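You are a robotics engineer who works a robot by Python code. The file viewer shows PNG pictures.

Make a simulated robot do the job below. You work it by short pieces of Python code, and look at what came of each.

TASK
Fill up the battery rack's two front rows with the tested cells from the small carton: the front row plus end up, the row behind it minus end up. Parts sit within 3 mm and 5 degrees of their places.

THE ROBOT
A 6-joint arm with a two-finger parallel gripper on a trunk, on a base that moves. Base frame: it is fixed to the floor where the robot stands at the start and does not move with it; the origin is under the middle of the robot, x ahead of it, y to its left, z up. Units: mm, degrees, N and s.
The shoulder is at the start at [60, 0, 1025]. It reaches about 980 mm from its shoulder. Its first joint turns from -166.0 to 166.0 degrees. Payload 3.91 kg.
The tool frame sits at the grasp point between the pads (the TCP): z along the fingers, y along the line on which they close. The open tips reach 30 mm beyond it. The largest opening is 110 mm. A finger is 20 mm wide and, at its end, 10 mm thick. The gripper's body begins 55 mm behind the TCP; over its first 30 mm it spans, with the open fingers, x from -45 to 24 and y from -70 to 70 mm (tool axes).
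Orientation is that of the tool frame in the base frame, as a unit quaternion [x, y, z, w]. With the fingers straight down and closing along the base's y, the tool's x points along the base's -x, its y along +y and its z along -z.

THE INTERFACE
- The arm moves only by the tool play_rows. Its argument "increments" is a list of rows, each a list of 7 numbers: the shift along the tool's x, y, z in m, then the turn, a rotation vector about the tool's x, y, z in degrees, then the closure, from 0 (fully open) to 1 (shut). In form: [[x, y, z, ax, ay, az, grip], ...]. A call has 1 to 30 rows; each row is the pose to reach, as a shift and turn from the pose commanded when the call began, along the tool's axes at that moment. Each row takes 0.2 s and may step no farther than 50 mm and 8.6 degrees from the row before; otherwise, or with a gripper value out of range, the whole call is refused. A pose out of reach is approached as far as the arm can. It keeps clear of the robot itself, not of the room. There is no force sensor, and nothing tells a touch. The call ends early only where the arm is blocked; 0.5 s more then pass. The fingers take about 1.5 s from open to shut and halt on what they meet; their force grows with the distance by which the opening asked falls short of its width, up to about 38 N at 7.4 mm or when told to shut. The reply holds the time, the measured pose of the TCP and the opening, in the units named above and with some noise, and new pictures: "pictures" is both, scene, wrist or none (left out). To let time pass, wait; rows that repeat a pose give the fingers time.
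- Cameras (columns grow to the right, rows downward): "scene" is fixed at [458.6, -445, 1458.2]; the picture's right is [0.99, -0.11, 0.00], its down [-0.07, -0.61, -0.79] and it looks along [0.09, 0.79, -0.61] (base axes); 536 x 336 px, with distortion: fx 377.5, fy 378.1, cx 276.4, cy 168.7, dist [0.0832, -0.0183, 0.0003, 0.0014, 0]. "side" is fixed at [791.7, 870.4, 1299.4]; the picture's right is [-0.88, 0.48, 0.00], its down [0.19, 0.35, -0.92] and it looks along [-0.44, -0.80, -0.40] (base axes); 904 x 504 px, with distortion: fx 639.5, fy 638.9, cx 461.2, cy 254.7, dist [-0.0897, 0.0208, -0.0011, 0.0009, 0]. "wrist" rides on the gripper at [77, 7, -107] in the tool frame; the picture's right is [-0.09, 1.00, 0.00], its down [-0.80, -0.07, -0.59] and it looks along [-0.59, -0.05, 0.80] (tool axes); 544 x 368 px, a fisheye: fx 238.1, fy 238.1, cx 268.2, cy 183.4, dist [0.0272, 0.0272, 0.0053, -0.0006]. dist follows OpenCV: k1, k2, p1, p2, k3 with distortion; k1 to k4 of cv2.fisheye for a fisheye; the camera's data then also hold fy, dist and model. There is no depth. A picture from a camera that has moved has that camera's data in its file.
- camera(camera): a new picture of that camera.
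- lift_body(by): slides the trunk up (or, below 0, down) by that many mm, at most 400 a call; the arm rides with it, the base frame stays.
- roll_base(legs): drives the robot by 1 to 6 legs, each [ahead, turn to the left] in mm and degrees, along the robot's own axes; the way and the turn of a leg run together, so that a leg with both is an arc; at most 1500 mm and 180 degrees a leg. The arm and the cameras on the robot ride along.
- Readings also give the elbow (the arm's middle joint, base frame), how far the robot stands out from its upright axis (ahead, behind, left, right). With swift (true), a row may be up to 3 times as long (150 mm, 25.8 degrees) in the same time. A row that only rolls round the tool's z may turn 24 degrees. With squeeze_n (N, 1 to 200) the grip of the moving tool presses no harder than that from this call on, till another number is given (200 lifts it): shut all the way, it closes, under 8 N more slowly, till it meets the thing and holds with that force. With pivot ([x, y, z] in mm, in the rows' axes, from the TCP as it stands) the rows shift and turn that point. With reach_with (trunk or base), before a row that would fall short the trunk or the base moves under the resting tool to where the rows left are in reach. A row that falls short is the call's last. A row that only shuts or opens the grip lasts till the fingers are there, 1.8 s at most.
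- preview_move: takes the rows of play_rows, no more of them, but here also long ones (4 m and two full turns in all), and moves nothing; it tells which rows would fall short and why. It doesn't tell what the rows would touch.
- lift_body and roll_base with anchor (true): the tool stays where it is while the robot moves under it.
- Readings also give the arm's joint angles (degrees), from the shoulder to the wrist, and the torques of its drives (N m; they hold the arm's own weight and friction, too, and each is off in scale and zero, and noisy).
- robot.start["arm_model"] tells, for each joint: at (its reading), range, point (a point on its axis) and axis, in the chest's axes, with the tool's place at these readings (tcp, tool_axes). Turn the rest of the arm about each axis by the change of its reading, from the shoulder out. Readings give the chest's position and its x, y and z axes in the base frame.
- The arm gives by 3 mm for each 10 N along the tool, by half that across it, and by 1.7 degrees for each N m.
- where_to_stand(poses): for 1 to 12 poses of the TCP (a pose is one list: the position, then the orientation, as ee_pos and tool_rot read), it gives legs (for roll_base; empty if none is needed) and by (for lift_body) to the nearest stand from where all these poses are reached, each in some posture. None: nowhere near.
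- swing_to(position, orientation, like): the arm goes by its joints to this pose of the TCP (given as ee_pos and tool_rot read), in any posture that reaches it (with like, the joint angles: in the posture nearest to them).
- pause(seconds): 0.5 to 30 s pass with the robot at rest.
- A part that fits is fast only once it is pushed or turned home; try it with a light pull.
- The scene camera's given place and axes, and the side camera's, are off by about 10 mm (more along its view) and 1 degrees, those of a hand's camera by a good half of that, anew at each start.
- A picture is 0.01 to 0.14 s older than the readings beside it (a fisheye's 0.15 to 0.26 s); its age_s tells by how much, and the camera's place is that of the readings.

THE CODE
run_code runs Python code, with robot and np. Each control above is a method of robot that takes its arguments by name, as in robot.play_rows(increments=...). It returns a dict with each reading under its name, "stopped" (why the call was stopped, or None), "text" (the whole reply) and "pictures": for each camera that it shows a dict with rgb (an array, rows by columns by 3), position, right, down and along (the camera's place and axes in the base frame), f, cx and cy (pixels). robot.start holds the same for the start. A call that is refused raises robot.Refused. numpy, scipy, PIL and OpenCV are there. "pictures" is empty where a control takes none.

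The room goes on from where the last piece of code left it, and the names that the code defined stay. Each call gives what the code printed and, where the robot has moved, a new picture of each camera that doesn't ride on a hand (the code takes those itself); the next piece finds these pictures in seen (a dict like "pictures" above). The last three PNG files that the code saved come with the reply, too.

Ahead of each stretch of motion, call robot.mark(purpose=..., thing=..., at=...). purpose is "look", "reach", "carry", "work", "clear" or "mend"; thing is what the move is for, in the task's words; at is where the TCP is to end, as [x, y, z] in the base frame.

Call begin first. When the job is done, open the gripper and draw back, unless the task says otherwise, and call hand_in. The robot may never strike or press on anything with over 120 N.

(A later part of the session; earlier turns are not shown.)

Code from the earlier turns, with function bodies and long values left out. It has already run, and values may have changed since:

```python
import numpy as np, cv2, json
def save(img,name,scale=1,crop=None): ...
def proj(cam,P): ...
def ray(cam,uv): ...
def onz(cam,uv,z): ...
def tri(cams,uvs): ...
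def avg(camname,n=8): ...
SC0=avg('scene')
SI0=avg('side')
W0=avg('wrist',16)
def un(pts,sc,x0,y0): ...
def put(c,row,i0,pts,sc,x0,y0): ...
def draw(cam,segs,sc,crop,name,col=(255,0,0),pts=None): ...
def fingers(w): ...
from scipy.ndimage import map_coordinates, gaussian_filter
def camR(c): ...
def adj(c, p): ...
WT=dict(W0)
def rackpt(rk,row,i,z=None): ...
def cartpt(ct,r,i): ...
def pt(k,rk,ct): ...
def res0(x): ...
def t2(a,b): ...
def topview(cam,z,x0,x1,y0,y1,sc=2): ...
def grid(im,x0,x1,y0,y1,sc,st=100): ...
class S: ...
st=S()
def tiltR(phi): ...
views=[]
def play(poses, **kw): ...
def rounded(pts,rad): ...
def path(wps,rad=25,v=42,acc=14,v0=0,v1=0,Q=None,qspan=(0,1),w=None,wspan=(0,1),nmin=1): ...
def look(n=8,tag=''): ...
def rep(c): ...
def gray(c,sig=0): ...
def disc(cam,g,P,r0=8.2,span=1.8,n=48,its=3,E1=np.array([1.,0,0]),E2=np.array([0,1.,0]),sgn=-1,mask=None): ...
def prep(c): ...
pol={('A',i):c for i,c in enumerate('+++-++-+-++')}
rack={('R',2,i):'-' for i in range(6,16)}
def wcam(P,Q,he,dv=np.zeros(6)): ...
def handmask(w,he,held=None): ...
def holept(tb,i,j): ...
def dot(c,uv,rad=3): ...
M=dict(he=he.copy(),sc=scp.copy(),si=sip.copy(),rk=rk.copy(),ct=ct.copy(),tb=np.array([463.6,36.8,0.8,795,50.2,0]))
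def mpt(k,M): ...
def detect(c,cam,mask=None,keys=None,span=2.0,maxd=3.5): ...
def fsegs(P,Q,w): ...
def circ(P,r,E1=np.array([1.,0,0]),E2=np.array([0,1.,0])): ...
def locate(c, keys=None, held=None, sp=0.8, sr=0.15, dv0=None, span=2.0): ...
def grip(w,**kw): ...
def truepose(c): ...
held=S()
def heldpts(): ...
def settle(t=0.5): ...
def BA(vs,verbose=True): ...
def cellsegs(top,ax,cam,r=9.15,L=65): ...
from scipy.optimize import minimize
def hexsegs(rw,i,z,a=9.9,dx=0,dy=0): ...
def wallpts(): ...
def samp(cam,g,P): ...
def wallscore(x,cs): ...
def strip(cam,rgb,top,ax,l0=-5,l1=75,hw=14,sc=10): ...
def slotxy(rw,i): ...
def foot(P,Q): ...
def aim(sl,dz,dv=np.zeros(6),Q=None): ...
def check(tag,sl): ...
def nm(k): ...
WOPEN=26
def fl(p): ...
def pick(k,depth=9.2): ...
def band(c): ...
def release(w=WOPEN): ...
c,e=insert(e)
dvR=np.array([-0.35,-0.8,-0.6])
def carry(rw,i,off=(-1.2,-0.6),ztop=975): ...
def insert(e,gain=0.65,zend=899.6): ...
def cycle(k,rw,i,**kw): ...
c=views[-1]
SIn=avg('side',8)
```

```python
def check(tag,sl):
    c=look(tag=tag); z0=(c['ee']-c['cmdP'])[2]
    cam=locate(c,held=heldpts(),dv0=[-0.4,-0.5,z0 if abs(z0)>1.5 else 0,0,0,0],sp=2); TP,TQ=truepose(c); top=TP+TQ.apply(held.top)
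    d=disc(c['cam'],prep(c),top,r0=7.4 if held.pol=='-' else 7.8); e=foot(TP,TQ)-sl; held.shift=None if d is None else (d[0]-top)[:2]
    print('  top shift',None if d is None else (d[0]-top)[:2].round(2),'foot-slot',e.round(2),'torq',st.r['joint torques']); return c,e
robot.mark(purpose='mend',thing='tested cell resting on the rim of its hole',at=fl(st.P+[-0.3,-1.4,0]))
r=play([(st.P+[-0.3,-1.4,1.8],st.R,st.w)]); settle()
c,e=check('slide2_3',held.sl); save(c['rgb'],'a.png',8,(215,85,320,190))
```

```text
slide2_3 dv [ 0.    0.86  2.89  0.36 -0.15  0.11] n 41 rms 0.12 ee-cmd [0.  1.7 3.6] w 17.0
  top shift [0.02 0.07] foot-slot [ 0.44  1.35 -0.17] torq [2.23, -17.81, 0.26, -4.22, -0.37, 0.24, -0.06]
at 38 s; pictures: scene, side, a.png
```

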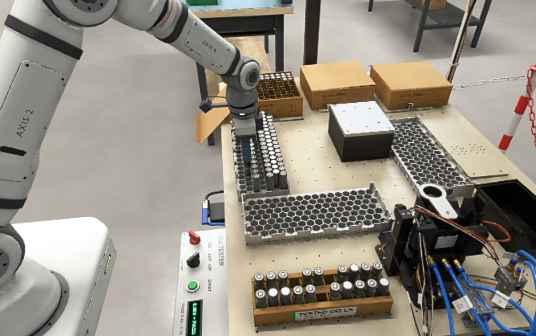

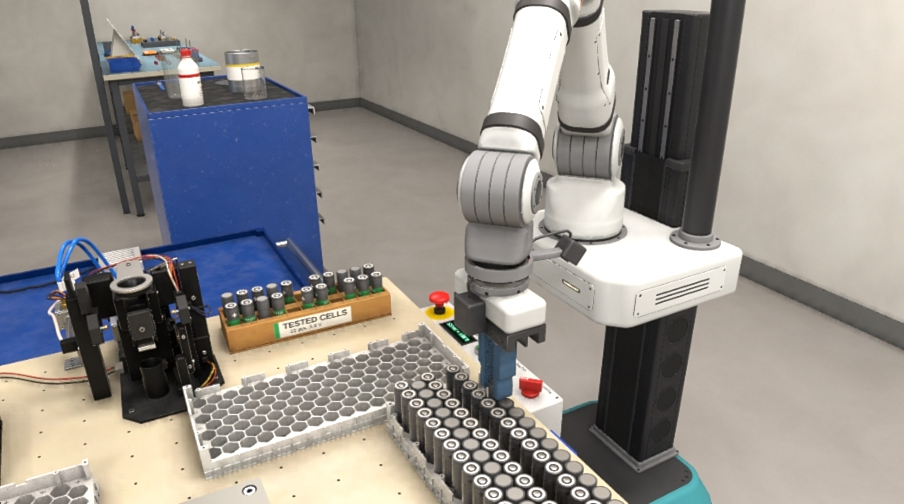

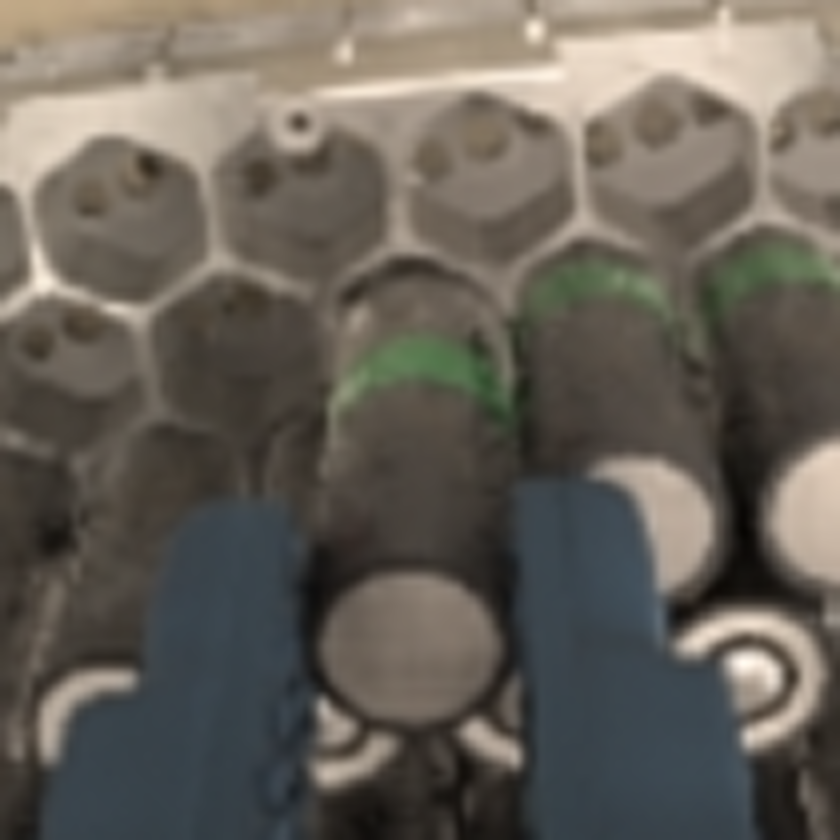

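```python
t=aim(held.sl,1.3,np.r_[-0.4,-0.5,-0.2,0,0,0]); print(t-st.P)
r=play([(t,st.R,st.w)]); settle()
c,e=check('up2_3',held.sl); save(c['rgb'],'a.png',8,(215,85,320,190))
```

```text
[0.186 0.559 4.57 ]
up2_3 dv [ 0.54 -0.3   0.52 -0.09 -0.03  0.09] n 41 rms 0.11 ee-cmd [1.6 1.1 1.1] w 17.0
  top shift [0.03 0.05] foot-slot [0.98 0.06 2.02] torq [1.46, -22.07, 0.23, -6.56, 0.05, 0.0, -0.11]
at 39 s; pictures: scene, side, a.png
```

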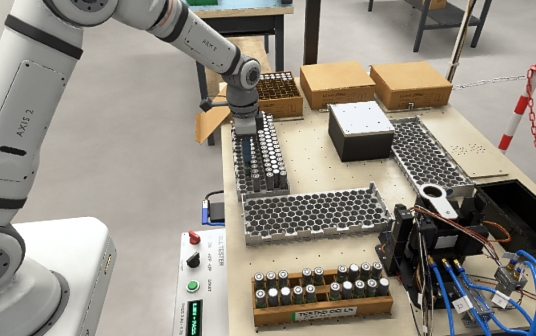

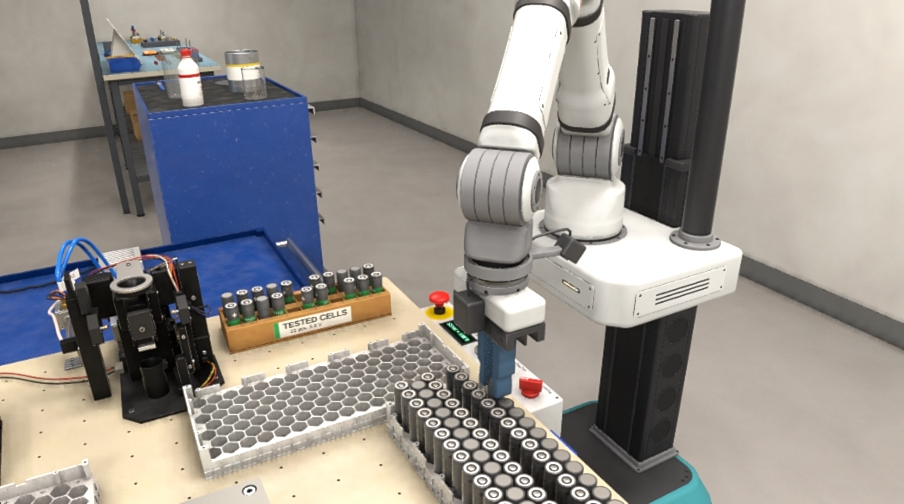

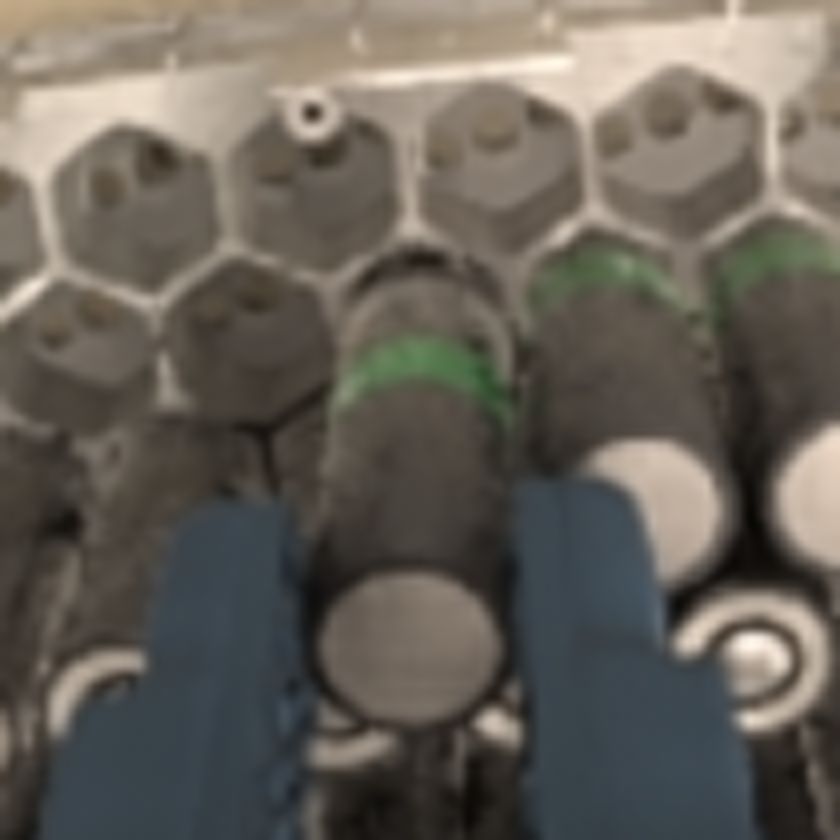

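```python
p=st.P.copy()
r=play([(p+np.array([-0.8,0,-1.0])*u,st.R,st.w) for u in (0.2,0.4,0.6,0.8,1.0)])
c,e=check('small_stale',held.sl); settle()
c,e=check('small2_3',held.sl)
```

```text
small_stale dv [ 0.44 -0.13  0.61 -0.06 -0.02  0.08] n 40 rms 0.11 ee-cmd [1.2 0.1 0.2] w 17.0
  top shift [0.   0.06] foot-slot [0.06 0.27 1.11] torq [1.92, -21.43, 0.34, -6.73, -0.01, 0.1, -0.14]
small2_3 dv [ 0.38 -0.04  0.19 -0.07 -0.05  0.07] n 39 rms 0.1 ee-cmd [ 0.7  0.6 -0.1] w 17.0
  top shift [0.01 0.06] foot-slot [0.06 0.36 0.69] torq [1.36, -21.87, 0.31, -6.54, 0.03, 0.04, -0.09]
at 41 s; pictures: scene, side
```

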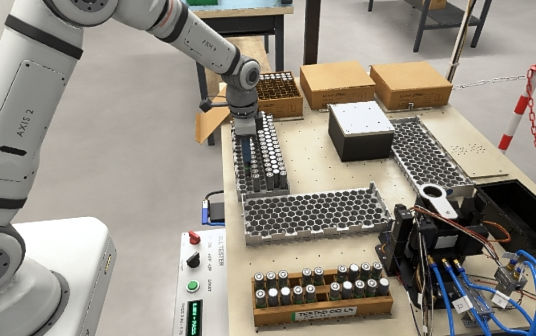

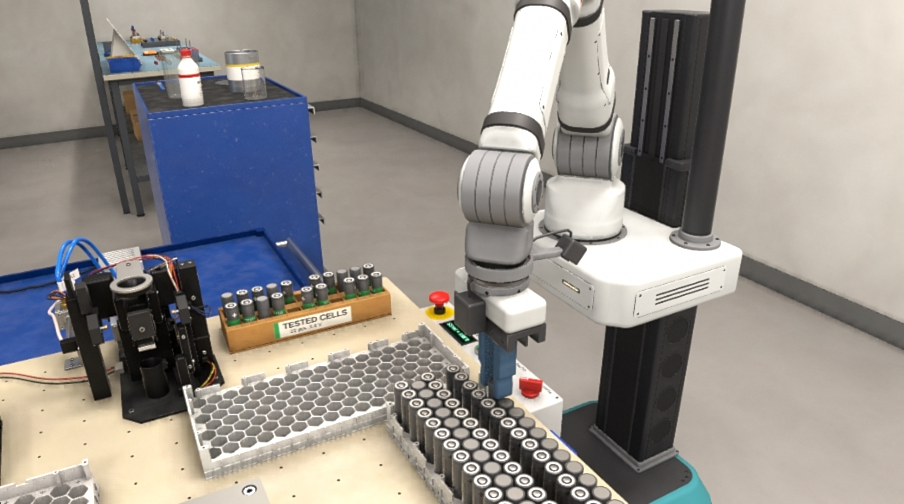

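```python
def insert(e,zend=899.6,gain=0.85):
    z0=st.P[2]; p=st.P+[-gain*e[0],-gain*e[1],0]; zr=z0-max(e[2],0)   # commanded height at which the foot is level with the rim
    rows=[]
    if np.hypot(e[0],e[1])>0.45 and e[2]>-0.6:
        zl=z0-max(e[2]-0.4,0)*0.5 if e[2]>0.15 else z0+0.5
        rows+=[np.r_[(st.P[:2]+p[:2])/2,(z0+zl)/2],np.r_[p[:2],zl]]
    if e[2]>-0.6: rows+=[np.r_[p[:2],zr-0.3],np.r_[p[:2],zr-1.1]]
    zl=rows[-1][2] if rows else z0
    rows+=[np.r_[p[:2],zl+(zend-zl)*u] for u in (0.45,0.88,1.0)]
    play([(q,st.R,st.w) for q in rows])
    return check('in%d_%d'%held.k[1:],held.sl)
robot.mark(purpose='carry',thing='tested cell, minus end up, into its hole in the second row',at=fl([st.P[0],st.P[1],899.6]))
c,e=insert(e); save(c['rgb'],'a.png',6,(215,85,320,190))
if e[2]<-2.5: c,ok=release(); save(c['rgb'],'b.png',6,(215,85,320,190))
```

```text
in2_3 dv [-0.34 -0.47  4.62 -0.03 -0.02  0.09] n 42 rms 0.11 ee-cmd [1.1 0.1 4. ] w 17.0
  top shift [0.05 0.1 ] foot-slot [-0.75 -0.33 -0.25] torq [2.25, -17.0, 0.33, -2.99, -0.09, 0.13, -0.13]
at 42 s; pictures: scene, side, a.png
```

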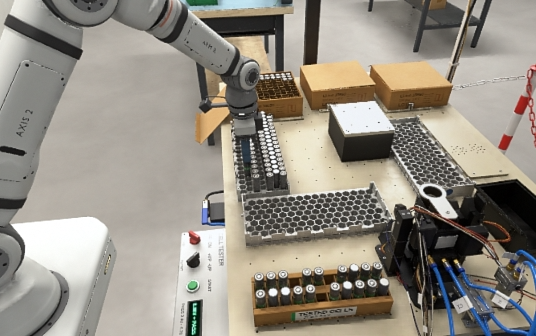

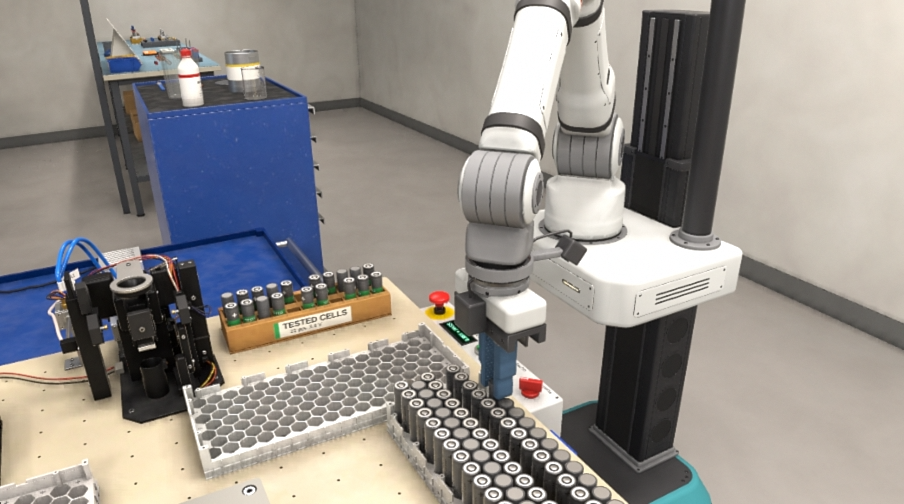

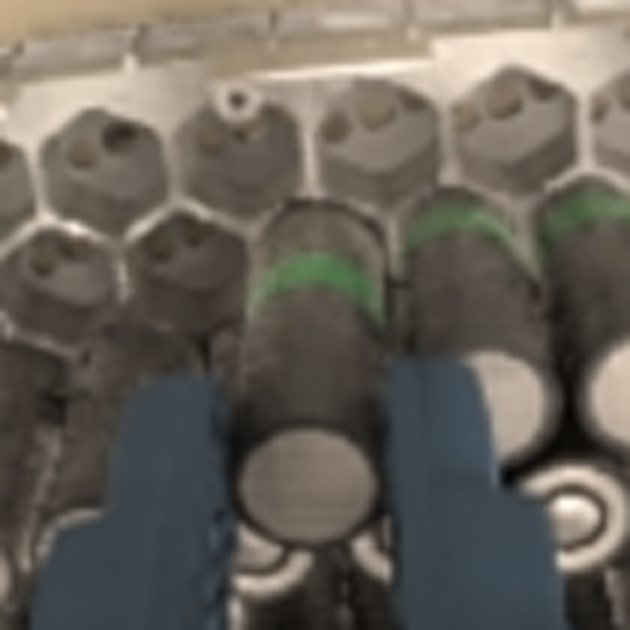

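```python
dvR=np.array([-0.25,-0.5,-0.15])
def nominal(dz): return aim(held.sl,dz,np.r_[dvR,0,0,0])
def sweep(e,over=1.1,dz=-1.2):
    n=nominal(0); u=-np.r_[e[:2],0]/np.hypot(e[0],e[1])
    a=st.P.copy(); a[2]=n[2]+dz+0.3; b=n+u*over+[0,0,dz-0.3]
    play([(a+(b-a)*f,st.R,st.w) for f in (0.2,0.45,0.7,0.9,1.0)])
    return check('sweep%d_%d'%held.k[1:],held.sl)
def push(zend=899.6):
    n=nominal(0); a=st.P.copy(); b=np.r_[n[:2],zend]
    play([(a+(b-a)*f,st.R,st.w) for f in (0.4,0.85,1.0)])
robot.mark(purpose='mend',thing='tested cell resting on the rim of its hole',at=fl(nominal(-1.5)))
c,e=sweep(e); save(c['rgb'],'a.png',6,(215,85,320,190))
```

```text
sweep2_3 dv [-1.46 -1.09  0.97 -0.23  0.    0.07] n 41 rms 0.1 ee-cmd [ 0.7  1.2 -0.6] w 17.0
  top shift [0.16 0.11] foot-slot [-0.2  -0.5  -0.38] torq [1.92, -22.19, 0.38, -6.45, 0.09, -0.18, -0.12]
at 44 s; pictures: scene, side, a.png
```

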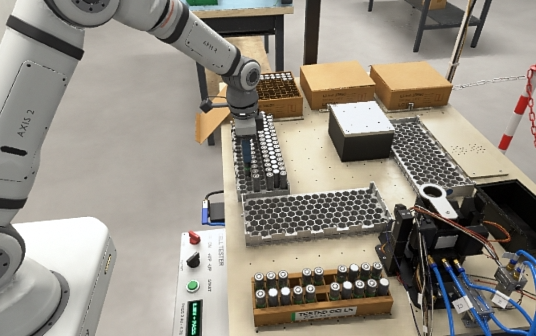

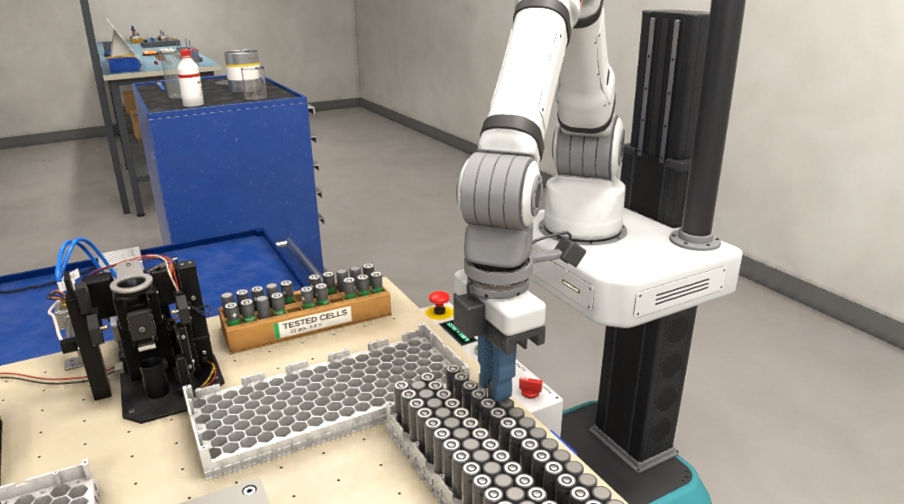

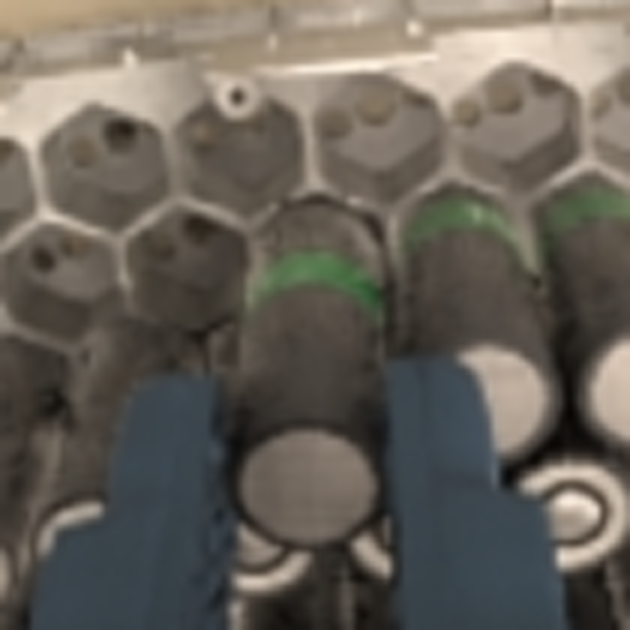

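```python
def green(c):
    a=c['rgb'].astype(float)+4; return (a[...,1]-0.5*(a[...,0]+a[...,2]))/a.mean(2)
def bandfit(c,top,ax,p,verbose=False):
    # fit lateral offsets (tool x, y) of the band's centre; returns offsets and the band's mid distance
    t=adj(WT,M['he']); G=gaussian_filter(green(c),0.5); l0,l1=(33.4,44.4) if p=='-' else (20.4,31.4)
    e1=np.cross([0,1,0],ax);e1/=np.linalg.norm(e1);e2=np.cross(ax,e1)
    v=t['position']-top; a0=np.arctan2(v@e2,v@e1); th=a0+np.radians(np.linspace(-62,62,41))
    D=np.outer(np.cos(th),e1)+np.outer(np.sin(th),e2)
    def sm(l,o):
        uv=proj(t,top+ax*l+9.05*D+o[0]*e1+o[1]*e2); return map_coordinates(G,[uv[:,1],uv[:,0]],order=3)
    def f(o):
        return -np.mean(np.sqrt(np.clip(sm(l0+2.5,o)-sm(l0-2.5,o),0,None)+.01)+np.sqrt(np.clip(sm(l1-2.5,o)-sm(l1+2.5,o),0,None)+.01))
    o=minimize(f,[0,0],method='Nelder-Mead',options=dict(initial_simplex=np.array([[0,0],[.4,0],[0,.4]]),xatol=.005,fatol=1e-6))
    return o.x,(l0+l1)/2,-o.fun
t=adj(WT,M['he'])
for c in views:
    if c['tag'][:2] in('ho','ri','in','ov','sl','up','sm','sw') and 'cam' in c and c['w']<18:
        top=np.array([-1.2,-0.2,21.]); ax=np.array([0,0,1.]); cc=dict(t)
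        d=disc(t,prep(c),top,r0=7.3); o,l,sc=bandfit(c,d[0],ax,'-'); print(c['tag'],'top',d[0][:2].round(2),'band rel top',o.round(2),'foot',(o*65/l).round(2),round(sc,2))
```

```text
overR2_5 top [-1.71 -0.1 ] band rel top [-0.14 -0.08] foot [-0.24 -0.13] 0.87
hoverR2_5 top [-1.71 -0.12] band rel top [-0.14  0.  ] foot [-0.23  0.  ] 0.83
rimR2_5 top [-1.7  -0.11] band rel top [-0.17 -0.11] foot [-0.29 -0.19] 0.81
inR2_5 top [-1.71 -0.13] band rel top [-0.17 -0.  ] foot [-0.28 -0.01] 0.8
hover2_4 top [-1.47 -0.21] band rel top [0.02 0.29] foot [0.03 0.48] 0.81
rim2_4 top [-1.46 -0.22] band rel top [-0.01  0.4 ] foot [-0.01  0.67] 0.84
in2_4 top [-1.46 -0.25] band rel top [-0.12  0.22] foot [-0.2   0.37] 0.81
hover2_3 top [-0.14 -0.21] band rel top [-0.09  0.27] foot [-0.15  0.45] 0.83
in2_3 top [-0.13 -0.2 ] band rel top [-0.01  0.43] foot [-0.02  0.71] 0.8
slide2_3 top [-0.15 -0.18] band rel top [-0.11  0.35] foot [-0.18  0.58] 0.85
up2_3 top [-0.16 -0.19] band rel top [-0.09  0.36] foot [-0.14  0.61] 0.87
small_stale top [-0.14 -0.19] band rel top [-0.09  0.38] foot [-0.15  0.63] 0.85
small2_3 top [-0.15 -0.19] band rel top [0.   0.43] foot [0.01 0.72] 0.86
in2_3 top [-0.18 -0.15] band rel top [-0.02  0.16] foot [-0.04  0.26] 0.85
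sweep2_3 top [-0.29 -0.14] band rel top [0.23 0.24] foot [0.39 0.41] 0.92
at 44 s; pictures: none, as the robot has not moved
```

```python
def update_held(c,wb=0.6):
    # combine what the pick gave with the top and band seen now (pivot 5 mm under the top, slip along the axis)
    t=adj(WT,M['he']); top0,ax0=held.top0,held.ax0
    d=disc(t,prep(c),top0,r0=7.3 if held.pol=='-' else 7.8); o,l,sc=bandfit(c,top0,ax0,held.pol); o=o+[0.12,-0.1]
    ts=(d[0]-top0)[:2]; cp=t['position']
    kt=(cp[0]-top0[0])/(top0[2]-cp[2]); kb=(cp[0]-top0[0]-8)/(top0[2]+l-cp[2])
    A=np.array([[-5/.04,-kt/.04],[(l-5)/.13,-kb/.13],[1/held.sa,0],[0,1/.3]]); al,s_=np.linalg.lstsq(A,np.array([ts[0]/.04,o[0]/.13,0,0]),rcond=None)[0]
    ay=(o[1]-ts[1])/l; wy=(0.25/65)**2/((0.25/65)**2+(0.14/l)**2)
    held.top=top0+[-5*al,ts[1],-s_]; a=ax0+[al,wy*ay,0]; held.ax=a/np.linalg.norm(a)
    print('  band',o.round(2),'top',ts.round(2),'foot change',(60*al).round(2),(65*wy*ay).round(2),'slip',s_.round(2))
held.top0,held.ax0,held.sa=held.top.copy(),held.ax.copy(),0.015
update_held(views[-1])
def line(tag):
    c,e=check(tag,held.sl); update_held(c); TP,TQ=truepose(c); e=foot(TP,TQ)-held.sl; print('  e',e.round(2)); return c,e
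t_=nominal(1.1); print(t_-st.P)
r=play([(t_,st.R,st.w)]); settle(); c,e=line('up2_3b')
```

```text
band [ 0.27 -0.1 ] top [-0.16  0.11] foot change 0.59 -0.19 slip 0.17
[-0.413 -0.361  2.423]
up2_3b dv [-0.97  0.1  -0.72 -0.07 -0.02  0.08] n 39 rms 0.1 ee-cmd [-0.5 -0.3 -1.2] w 17.0
  top shift [0.02 0.02] foot-slot [-0.69  0.5   0.53] torq [1.44, -21.88, 0.36, -6.55, 0.04, 0.02, -0.11]
  band [ 0.34 -0.14] top [-0.18  0.12] foot change 0.71 -0.24 slip 0.18
  e [-0.8   0.47  0.54]
at 45 s; pictures: scene, side
```

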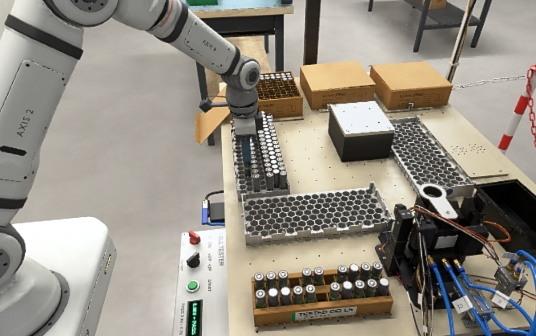

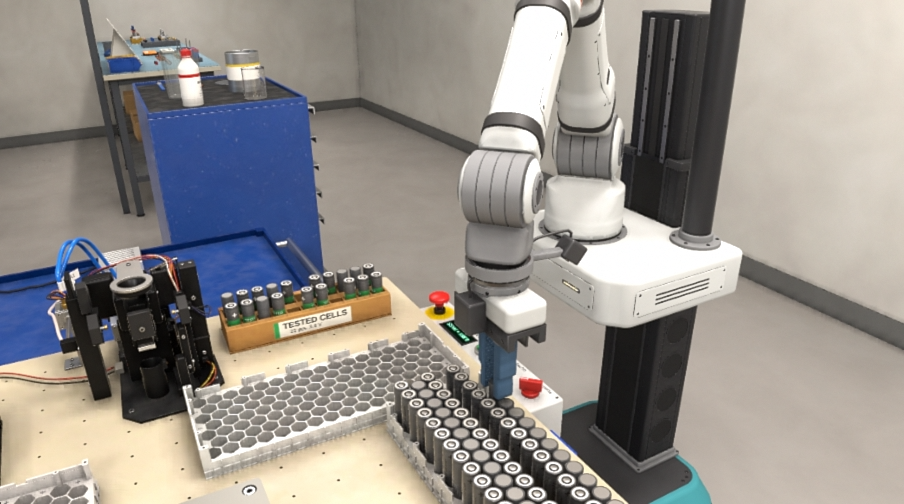

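```python
def trim(e,g=0.75,dz=0,n=None):
    d=np.r_[-g*e[:2],dz]; n=n or max(1,int(np.ceil(np.linalg.norm(d)/0.25))); p=st.P.copy()
    play([(p+d*(i+1)/n,st.R,st.w) for i in range(n)])
trim(e); c,e=line('trim_stale'); settle(); c,e=line('trim')
```

```text
trim_stale dv [-0.23  0.24  0.1  -0.05 -0.04  0.07] n 42 rms 0.11 ee-cmd [ 0.7  1.3 -0.1] w 17.0
  top shift [0. 0.] foot-slot [0.57 0.28 1.36] torq [1.85, -21.44, 0.36, -6.9, 0.0, -0.06, -0.15]
  band [ 0.28 -0.47] top [-0.17  0.11] foot change 0.62 -0.52 slip 0.19
  e [ 0.65 -0.01  1.36]
trim dv [-0.04  0.36 -0.26 -0.08 -0.02  0.07] n 40 rms 0.11 ee-cmd [ 1.   1.3 -0.3] w 17.0
  top shift [0.01 0.01] foot-slot [0.81 0.06 1.  ] torq [1.42, -21.94, 0.36, -6.51, 0.02, 0.01, -0.09]
  band [ 0.27 -0.45] top [-0.18  0.11] foot change 0.61 -0.49 slip 0.2
  e [0.82 0.08 1.01]
at 46 s; pictures: scene, side
```

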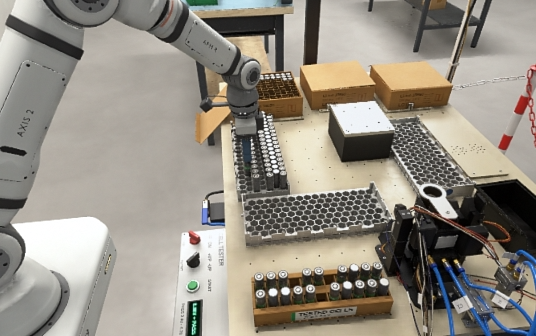

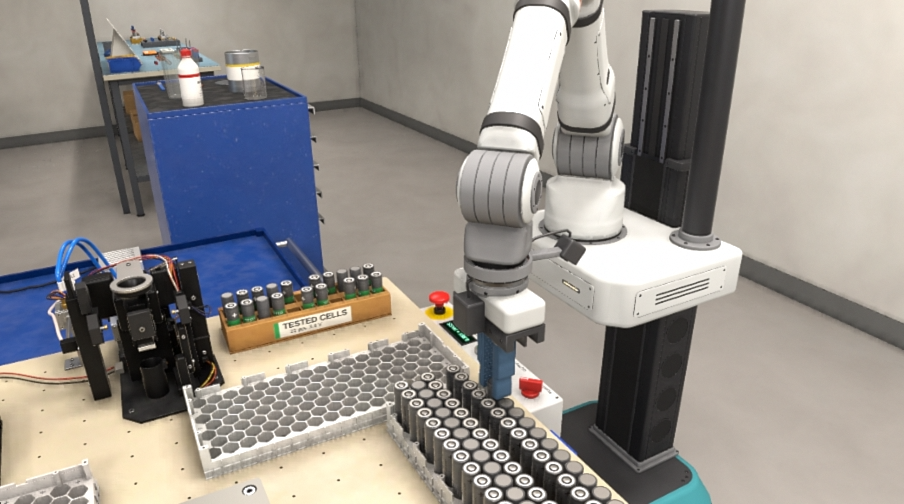

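```python
dvR=np.array([-0.25,-0.35,-0.15])
def plunge(e,zend=899.6,slack=0.12,omax=2.4):
    h=max(e[2]+0.15,0.4); r_=np.hypot(e[0],e[1]); u=np.array(e[:2])/max(r_,1e-6); c_=max(r_-slack,0)
    Dmax=nominal(0)[2]-zend
    D=float(np.clip((omax+slack)*h/max(c_,1e-3),1.8,Dmax))
    lat=np.array(e[:2])-u*c_*(h+D)/h
    if np.linalg.norm(lat)>3.2: lat*=3.2/np.linalg.norm(lat)
    a=nominal(-D)+np.r_[lat,0]; b=nominal(0); b[2]=zend
    print('  stroke h %.2f D %.2f lat'%(h,D),lat.round(2))
    play([(a,st.R,st.w),(b,st.R,st.w)])
    return check('in%d_%d'%held.k[1:],held.sl)
robot.mark(purpose='carry',thing='tested cell, minus end up, into its hole in the second row',at=fl([st.P[0],st.P[1],899.6]))
c,e=plunge(e); save(c['rgb'],'a.png',6,(215,85,320,190))
if e[2]<-1.8: c,ok=release(); save(c['rgb'],'b.png',6,(215,85,320,190))
```

```text
stroke h 1.16 D 4.15 lat [-2.39 -0.24]
in2_3 dv [-1.55  0.15  0.86 -0.13 -0.21  0.09] n 40 rms 0.12 ee-cmd [0.8 0.5 0.5] w 17.0
  top shift [-0.05  0.01] foot-slot [-0.98  0.31 -3.81] torq [2.18, -21.93, 0.29, -7.16, -0.14, -0.18, -0.12]
rel2_3 dv [ 0.03  0.05  0.66 -0.02  0.16  0.07] n 40 rms 0.11 ee-cmd [-0.1 -0.5  0.5] w 26.1
  seated ('R', 2, 3) (array([0.02, 0.01]), np.float64(7.32), np.float64(0.09))
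at 48 s; pictures: scene, side, a.png, b.png
```

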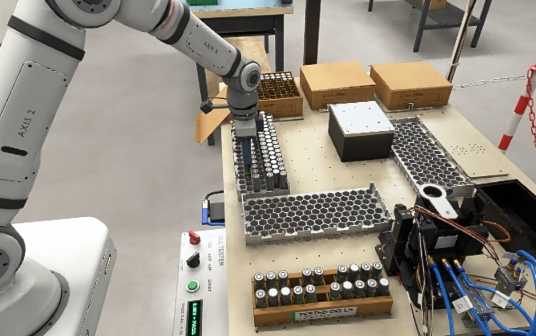

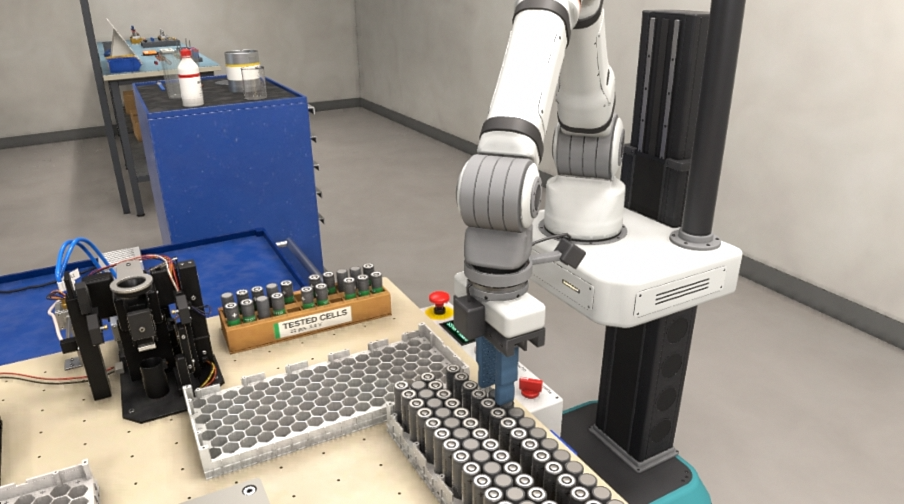

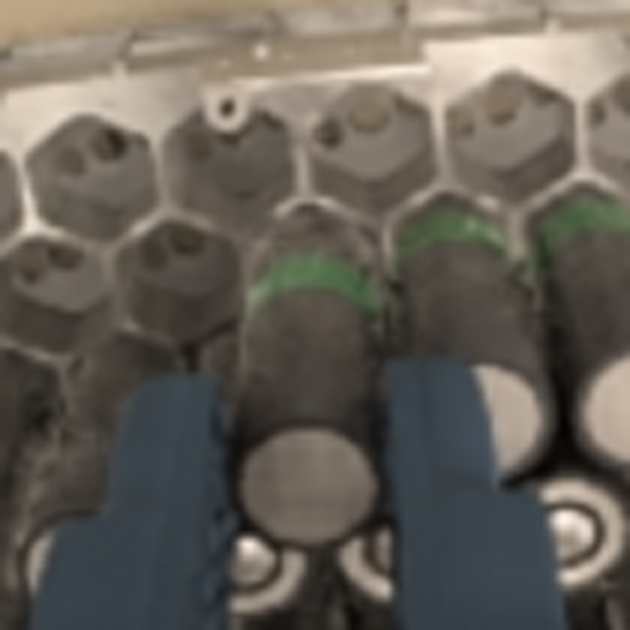

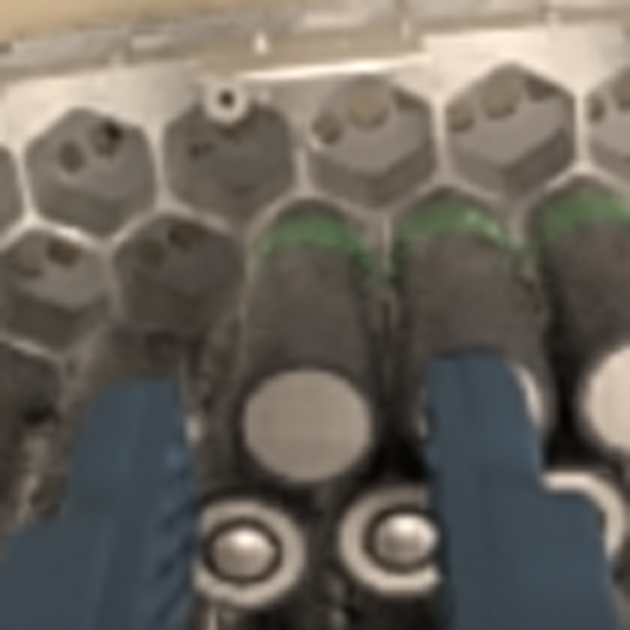

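```python
dvC=np.array([-0.15,-0.45,-0.2])
def carry(rw,i,off=(-1.2,-0.6),ztop=975):
    sl=slotxy(rw,i); held.sl=sl; held.k=('R',rw,i); t=nominal(2.1)
    held.top0,held.ax0,held.sa=held.top.copy(),held.ax.copy(),0.003
    robot.mark(purpose='carry',thing='tested cell, %s end up, to the rack\'s %s'%(('plus','front row') if rw==1 else ('minus','second row')),at=fl([t[0],t[1],899.5]))
    p0=st.P.copy(); o=np.array([off[0],off[1],0])
    play(path([[p0[0],p0[1],ztop],[t[0]+o[0],t[1]+o[1],ztop+8],[t[0]+o[0],t[1]+o[1],945],t],rad=[26,24,6],acc=12)); settle()
    return line('hover%d_%d'%(rw,i))
def finish(c,e,zend=899.6):
    ims=[c['rgb'][85:190,215:320]]; ok=False
    if np.hypot(e[0],e[1])<2.3 and e[2]>0.15:
        c,e=plunge(e,zend); ims.append(c['rgb'][85:190,215:320])
        if e[2]<-1.3 and held.shift is not None and abs(held.shift[0])<0.5:
            c,ok=release(); ims.append(c['rgb'][85:190,215:320])
    save(np.hstack(ims),'c_%d_%d.png'%held.k[1:],4); held.e=e
    return ok
def cycle(k,rw,i,zend=899.6,depth=8.2,**kw):
    pick(k,depth=depth); c,e=carry(rw,i,**kw); return finish(c,e,zend)
print(cycle(('B',7),2,2))
```

```text
gripB7 dv [-0.57  0.55  0.08  0.14 -0.17  0.06] n 12 rms 0.09 ee-cmd [1.2 0.9 0.2] w 17.1
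  top moved [0.14 0.86] r 7.29 held [-1.5  -0.2  22.08] [ 0.003 -0.013  1.   ]
hover2_2 dv [-1.82 -0.21 -0.46  0.11  0.01  0.1 ] n 45 rms 0.1 ee-cmd [-0.8  0.8 -1.6] w 16.9
  top shift [-0.21  0.06] foot-slot [-1.58  0.3   1.78] torq [1.43, -21.65, 0.33, -6.53, 0.03, 0.04, -0.09]
  band [0.39 0.6 ] top [0.21 0.06] foot change 0.16 0.49 slip -0.36
  e [-1.73  0.85  1.42]
  stroke h 1.57 D 2.19 lat [ 2.16 -1.05]
in2_2 dv [-0.09 -0.43  2.22  0.01 -0.01  0.07] n 48 rms 0.13 ee-cmd [ 1.2 -0.1  0.8] w 16.9
  top shift [ 0.   -0.01] foot-slot [ 0.17 -0.07 -3.35] torq [0.47, -21.7, 0.35, -5.86, 0.37, 0.08, -0.11]
rel2_2 dv [-1.35 -0.27  1.26  0.01 -0.19  0.09] n 46 rms 0.13 ee-cmd [-0.1  0.4  1.1] w 25.9
  seated ('R', 2, 2) (array([ 0.06, -0.01]), np.float64(7.28), np.float64(0.13))
True
at 58 s; pictures: scene, side, c_2_2.png
```

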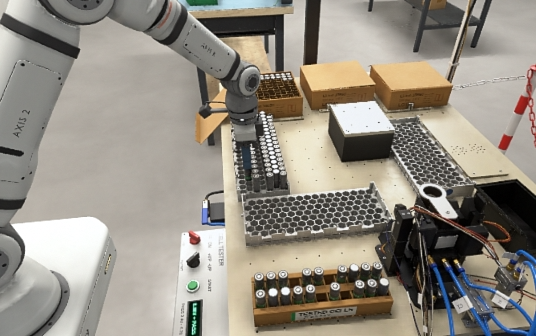

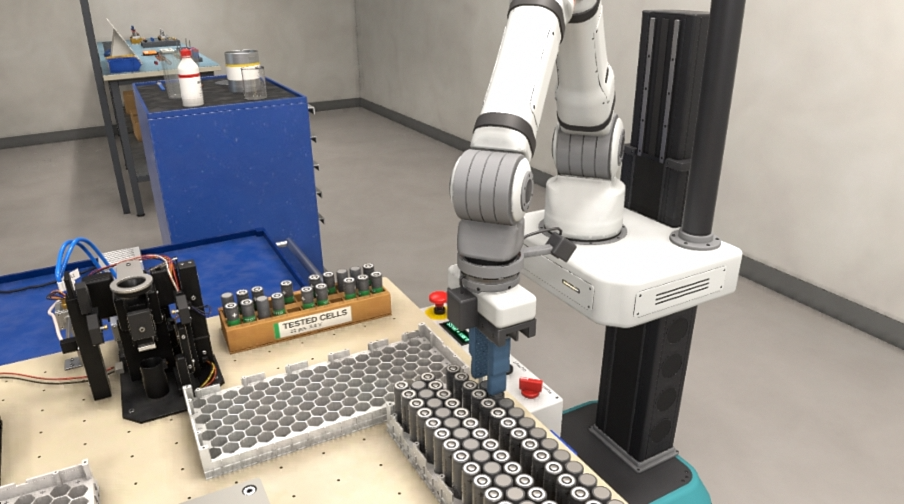

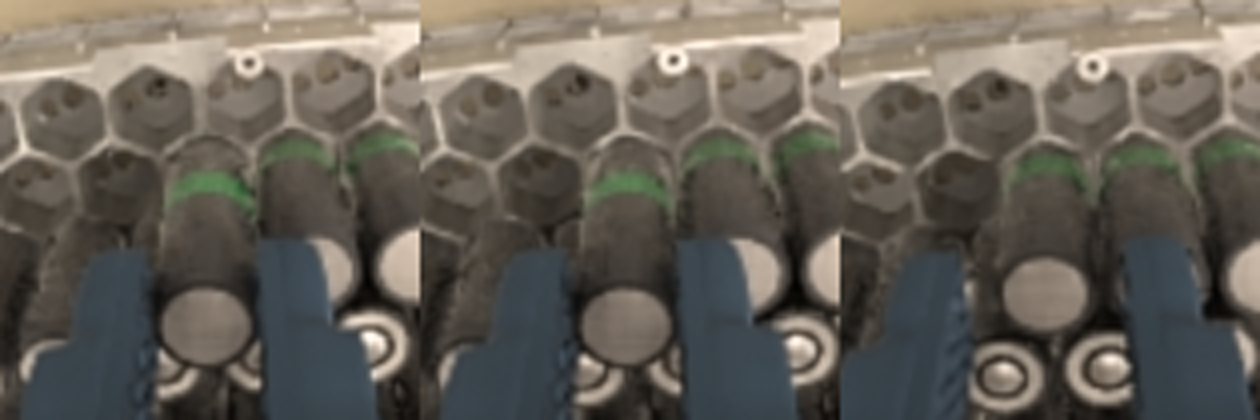

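```python
dvR=np.array([-0.4,-0.35,-0.05]); dvC=np.array([-0.2,-0.15,-0.15])
print(cycle(('A',8),2,1))
```

```text
gripA8 dv [-0.67 -0.47 -0.87  0.06 -0.26  0.1 ] n 12 rms 0.12 ee-cmd [ 0.1  1.  -1.3] w 16.8
  top moved [ 0.21 -0.52] r 7.25 held [-1.59 -0.23 21.09] [0.004 0.005 1.   ]
hover2_1 dv [ 0.56 -0.19  0.31  0.02 -0.12  0.1 ] n 52 rms 0.09 ee-cmd [ 2.  -0.  -1.2] w 16.8
  top shift [0.   0.04] foot-slot [1.14 0.18 2.46] torq [1.31, -21.05, 0.38, -6.39, 0.05, 0.06, -0.1]
  band [ 0.1  -0.23] top [0.   0.04] foot change 0.07 -0.25 slip -0.02
  e [ 1.08 -0.02  2.44]
  stroke h 2.59 D 4.29 lat [-1.46  0.03]
in2_1 dv [-1.06 -0.21  1.05 -0.08 -0.2   0.09] n 46 rms 0.11 ee-cmd [ 0.7 -0.1  1. ] w 16.8
  top shift [-0.01  0.03] foot-slot [-0.36  0.02 -3.18] torq [2.17, -20.93, 0.33, -7.17, -0.1, -0.21, -0.11]
rel2_1 dv [ 0.05 -0.25  1.16  0.02  0.15  0.09] n 48 rms 0.11 ee-cmd [0.8 0.1 0.8] w 26.0
  seated ('R', 2, 1) (array([-0.13, -0.  ]), np.float64(7.25), np.float64(0.1))
True
at 68 s; pictures: scene, side, c_2_1.png
```

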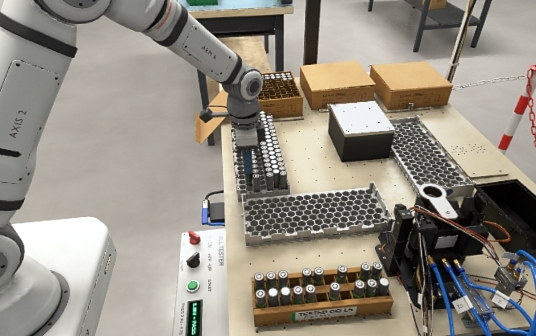

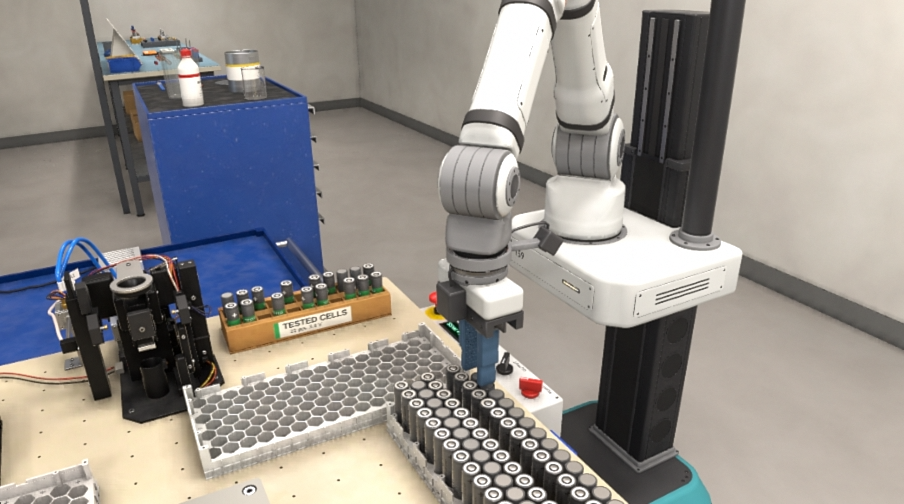

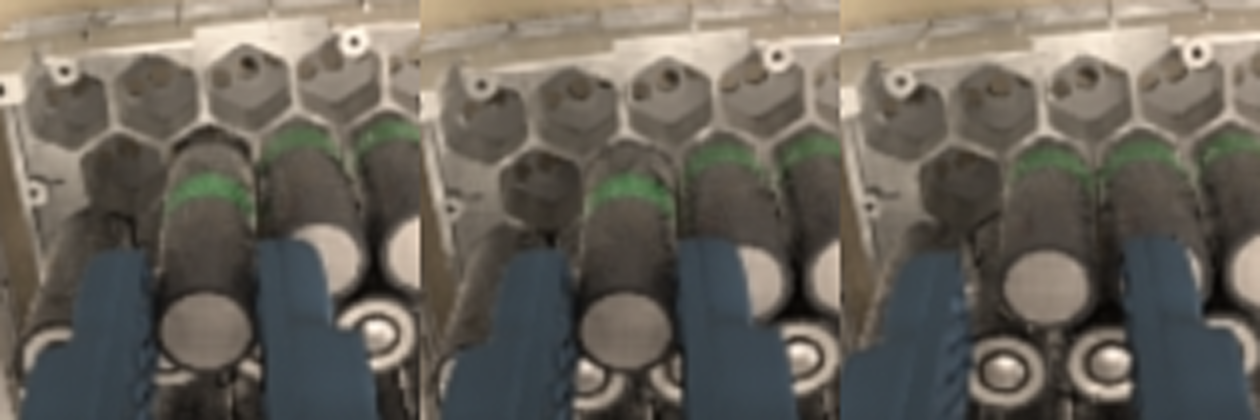

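```python
print(cycle(('B',10),2,0,zend=899.2))
```

```text
gripB10 dv [-0.38 -0.73 -0.88  0.08 -0.02  0.07] n 10 rms 0.09 ee-cmd [ 1.4  0.7 -1.5] w 16.9
  top moved [-0.35 -0.83] r 7.19 held [-0.82 -0.29 21.07] [0.    0.009 1.   ]
hover2_0 dv [-1.41 -1.05 -0.53 -0.03 -0.01  0.05] n 53 rms 0.09 ee-cmd [-0.4 -1.5 -0.2] w 16.9
  top shift [0.08 0.06] foot-slot [-1.   -0.75  1.62] torq [1.39, -20.73, 0.28, -6.35, 0.05, 0.02, -0.1]
  band [0.02 0.08] top [-0.08  0.06] foot change 0.05 0.02 slip 0.11
  e [-1.05 -0.67  1.73]
  stroke h 1.88 D 4.22 lat [2.02 1.3 ]
in2_0 dv [ 0.35 -0.23 -0.09  0.06  0.03  0.06] n 48 rms 0.11 ee-cmd [ 0.5  0.7 -1.1] w 16.8
  top shift [0.06 0.1 ] foot-slot [ 0.71  0.21 -4.58] torq [1.73, -20.15, 0.33, -5.22, -0.25, 0.38, -0.07]
rel2_0 dv [ 0.07 -1.73 -0.06  0.25 -0.11  0.04] n 49 rms 0.1 ee-cmd [ 0.6 -0.3  0.8] w 25.9
  seated ('R', 2, 0) (array([-0.03, -0.03]), np.float64(7.24), np.float64(0.09))
True
at 78 s; pictures: scene, side, c_2_0.png
```

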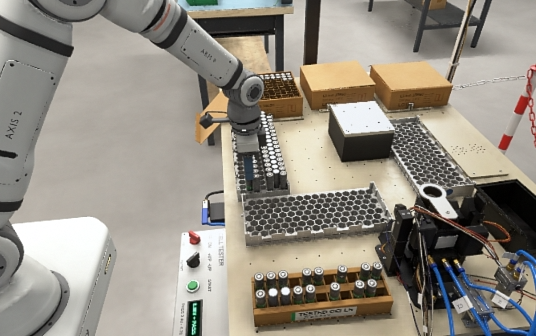

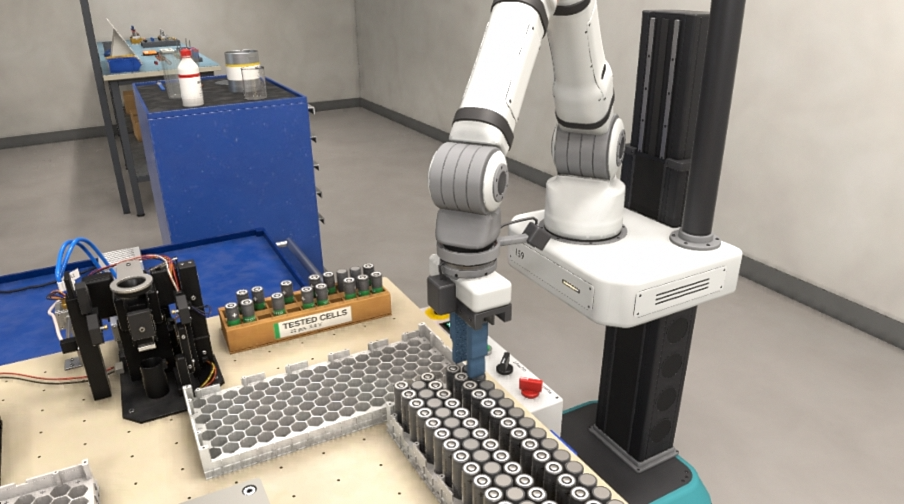

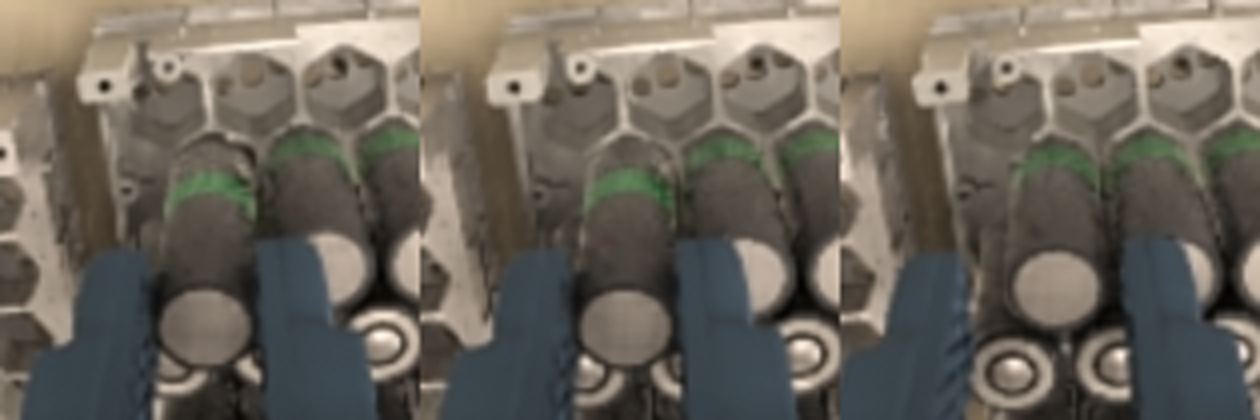

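```python
si0=adj(SI0,M['si']); sc0=adj(SC0,M['sc'])
def onx(cam,uv,x): r_=ray(cam,uv); return cam['position']+r_*((x-cam['position'][0])/r_[:,0])[:,None]
P0=W0['cmdP']+[1.3,0,-2]
print(onx(si0,un([(143,362),(228,378),(232,628),(160,608)],10,345,0),P0[0]+45)-P0)
print('box corner',tri([si0,sc0],[un([(143,362)],10,345,0)[0],un([(1280,678)],10,120,40)[0]])[0]-P0, tri([si0,sc0],[un([(160,608)],10,345,0)[0],un([(1290,912)],10,120,40)[0]])[0]-P0)
V={v['tag']:v for v in views}
# boss at front-row hole 3 and corner post, from several wrist views
b3=tri([V['hover2_4']['cam'],V['overR2_5']['cam'],V['up2_3']['cam']],[un([(185,215)],12,215,85)[0],un([(105,95)],12,215,85)[0],un([(311,113)],8,215,85)[0]]); print('boss3',b3[0]-rackpt(M['rk'],1,3,0),b3[1])
po=tri([V['overR2_5']['cam'],V['hover2_0']['cam'],si0],[un([(757,357)],10,85,70)[0],un([(104,86)],4,215,85)[0],un([(672,201)],6,370,340)[0]]); print('post',po[0]-rackpt(M['rk'],1,0,0),po[1])
save(V['gripB10']['rgb'],'a.png',3); save(V['hover2_4']['rgb'],'b.png',3)
```

```text
[[ 45.    -13.15   93.799]
 [ 45.     19.739  93.819]
 [ 45.     16.33   60.548]
 [ 45.    -11.808  60.523]]
box corner [ 44.236 -15.113  93.662] [ 43.533 -15.758  60.062]
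boss3 [-11.968   1.491 829.292] [np.float64(0.19923153007844835), np.float64(0.0868105792116892), np.float64(0.12314424026672129)]
post [-11.963  -8.687 838.253] [np.float64(0.0800128969199373), np.float64(0.0675071875574126), np.float64(0.12302169518810568)]
at 78 s; pictures: a.png, b.png
```

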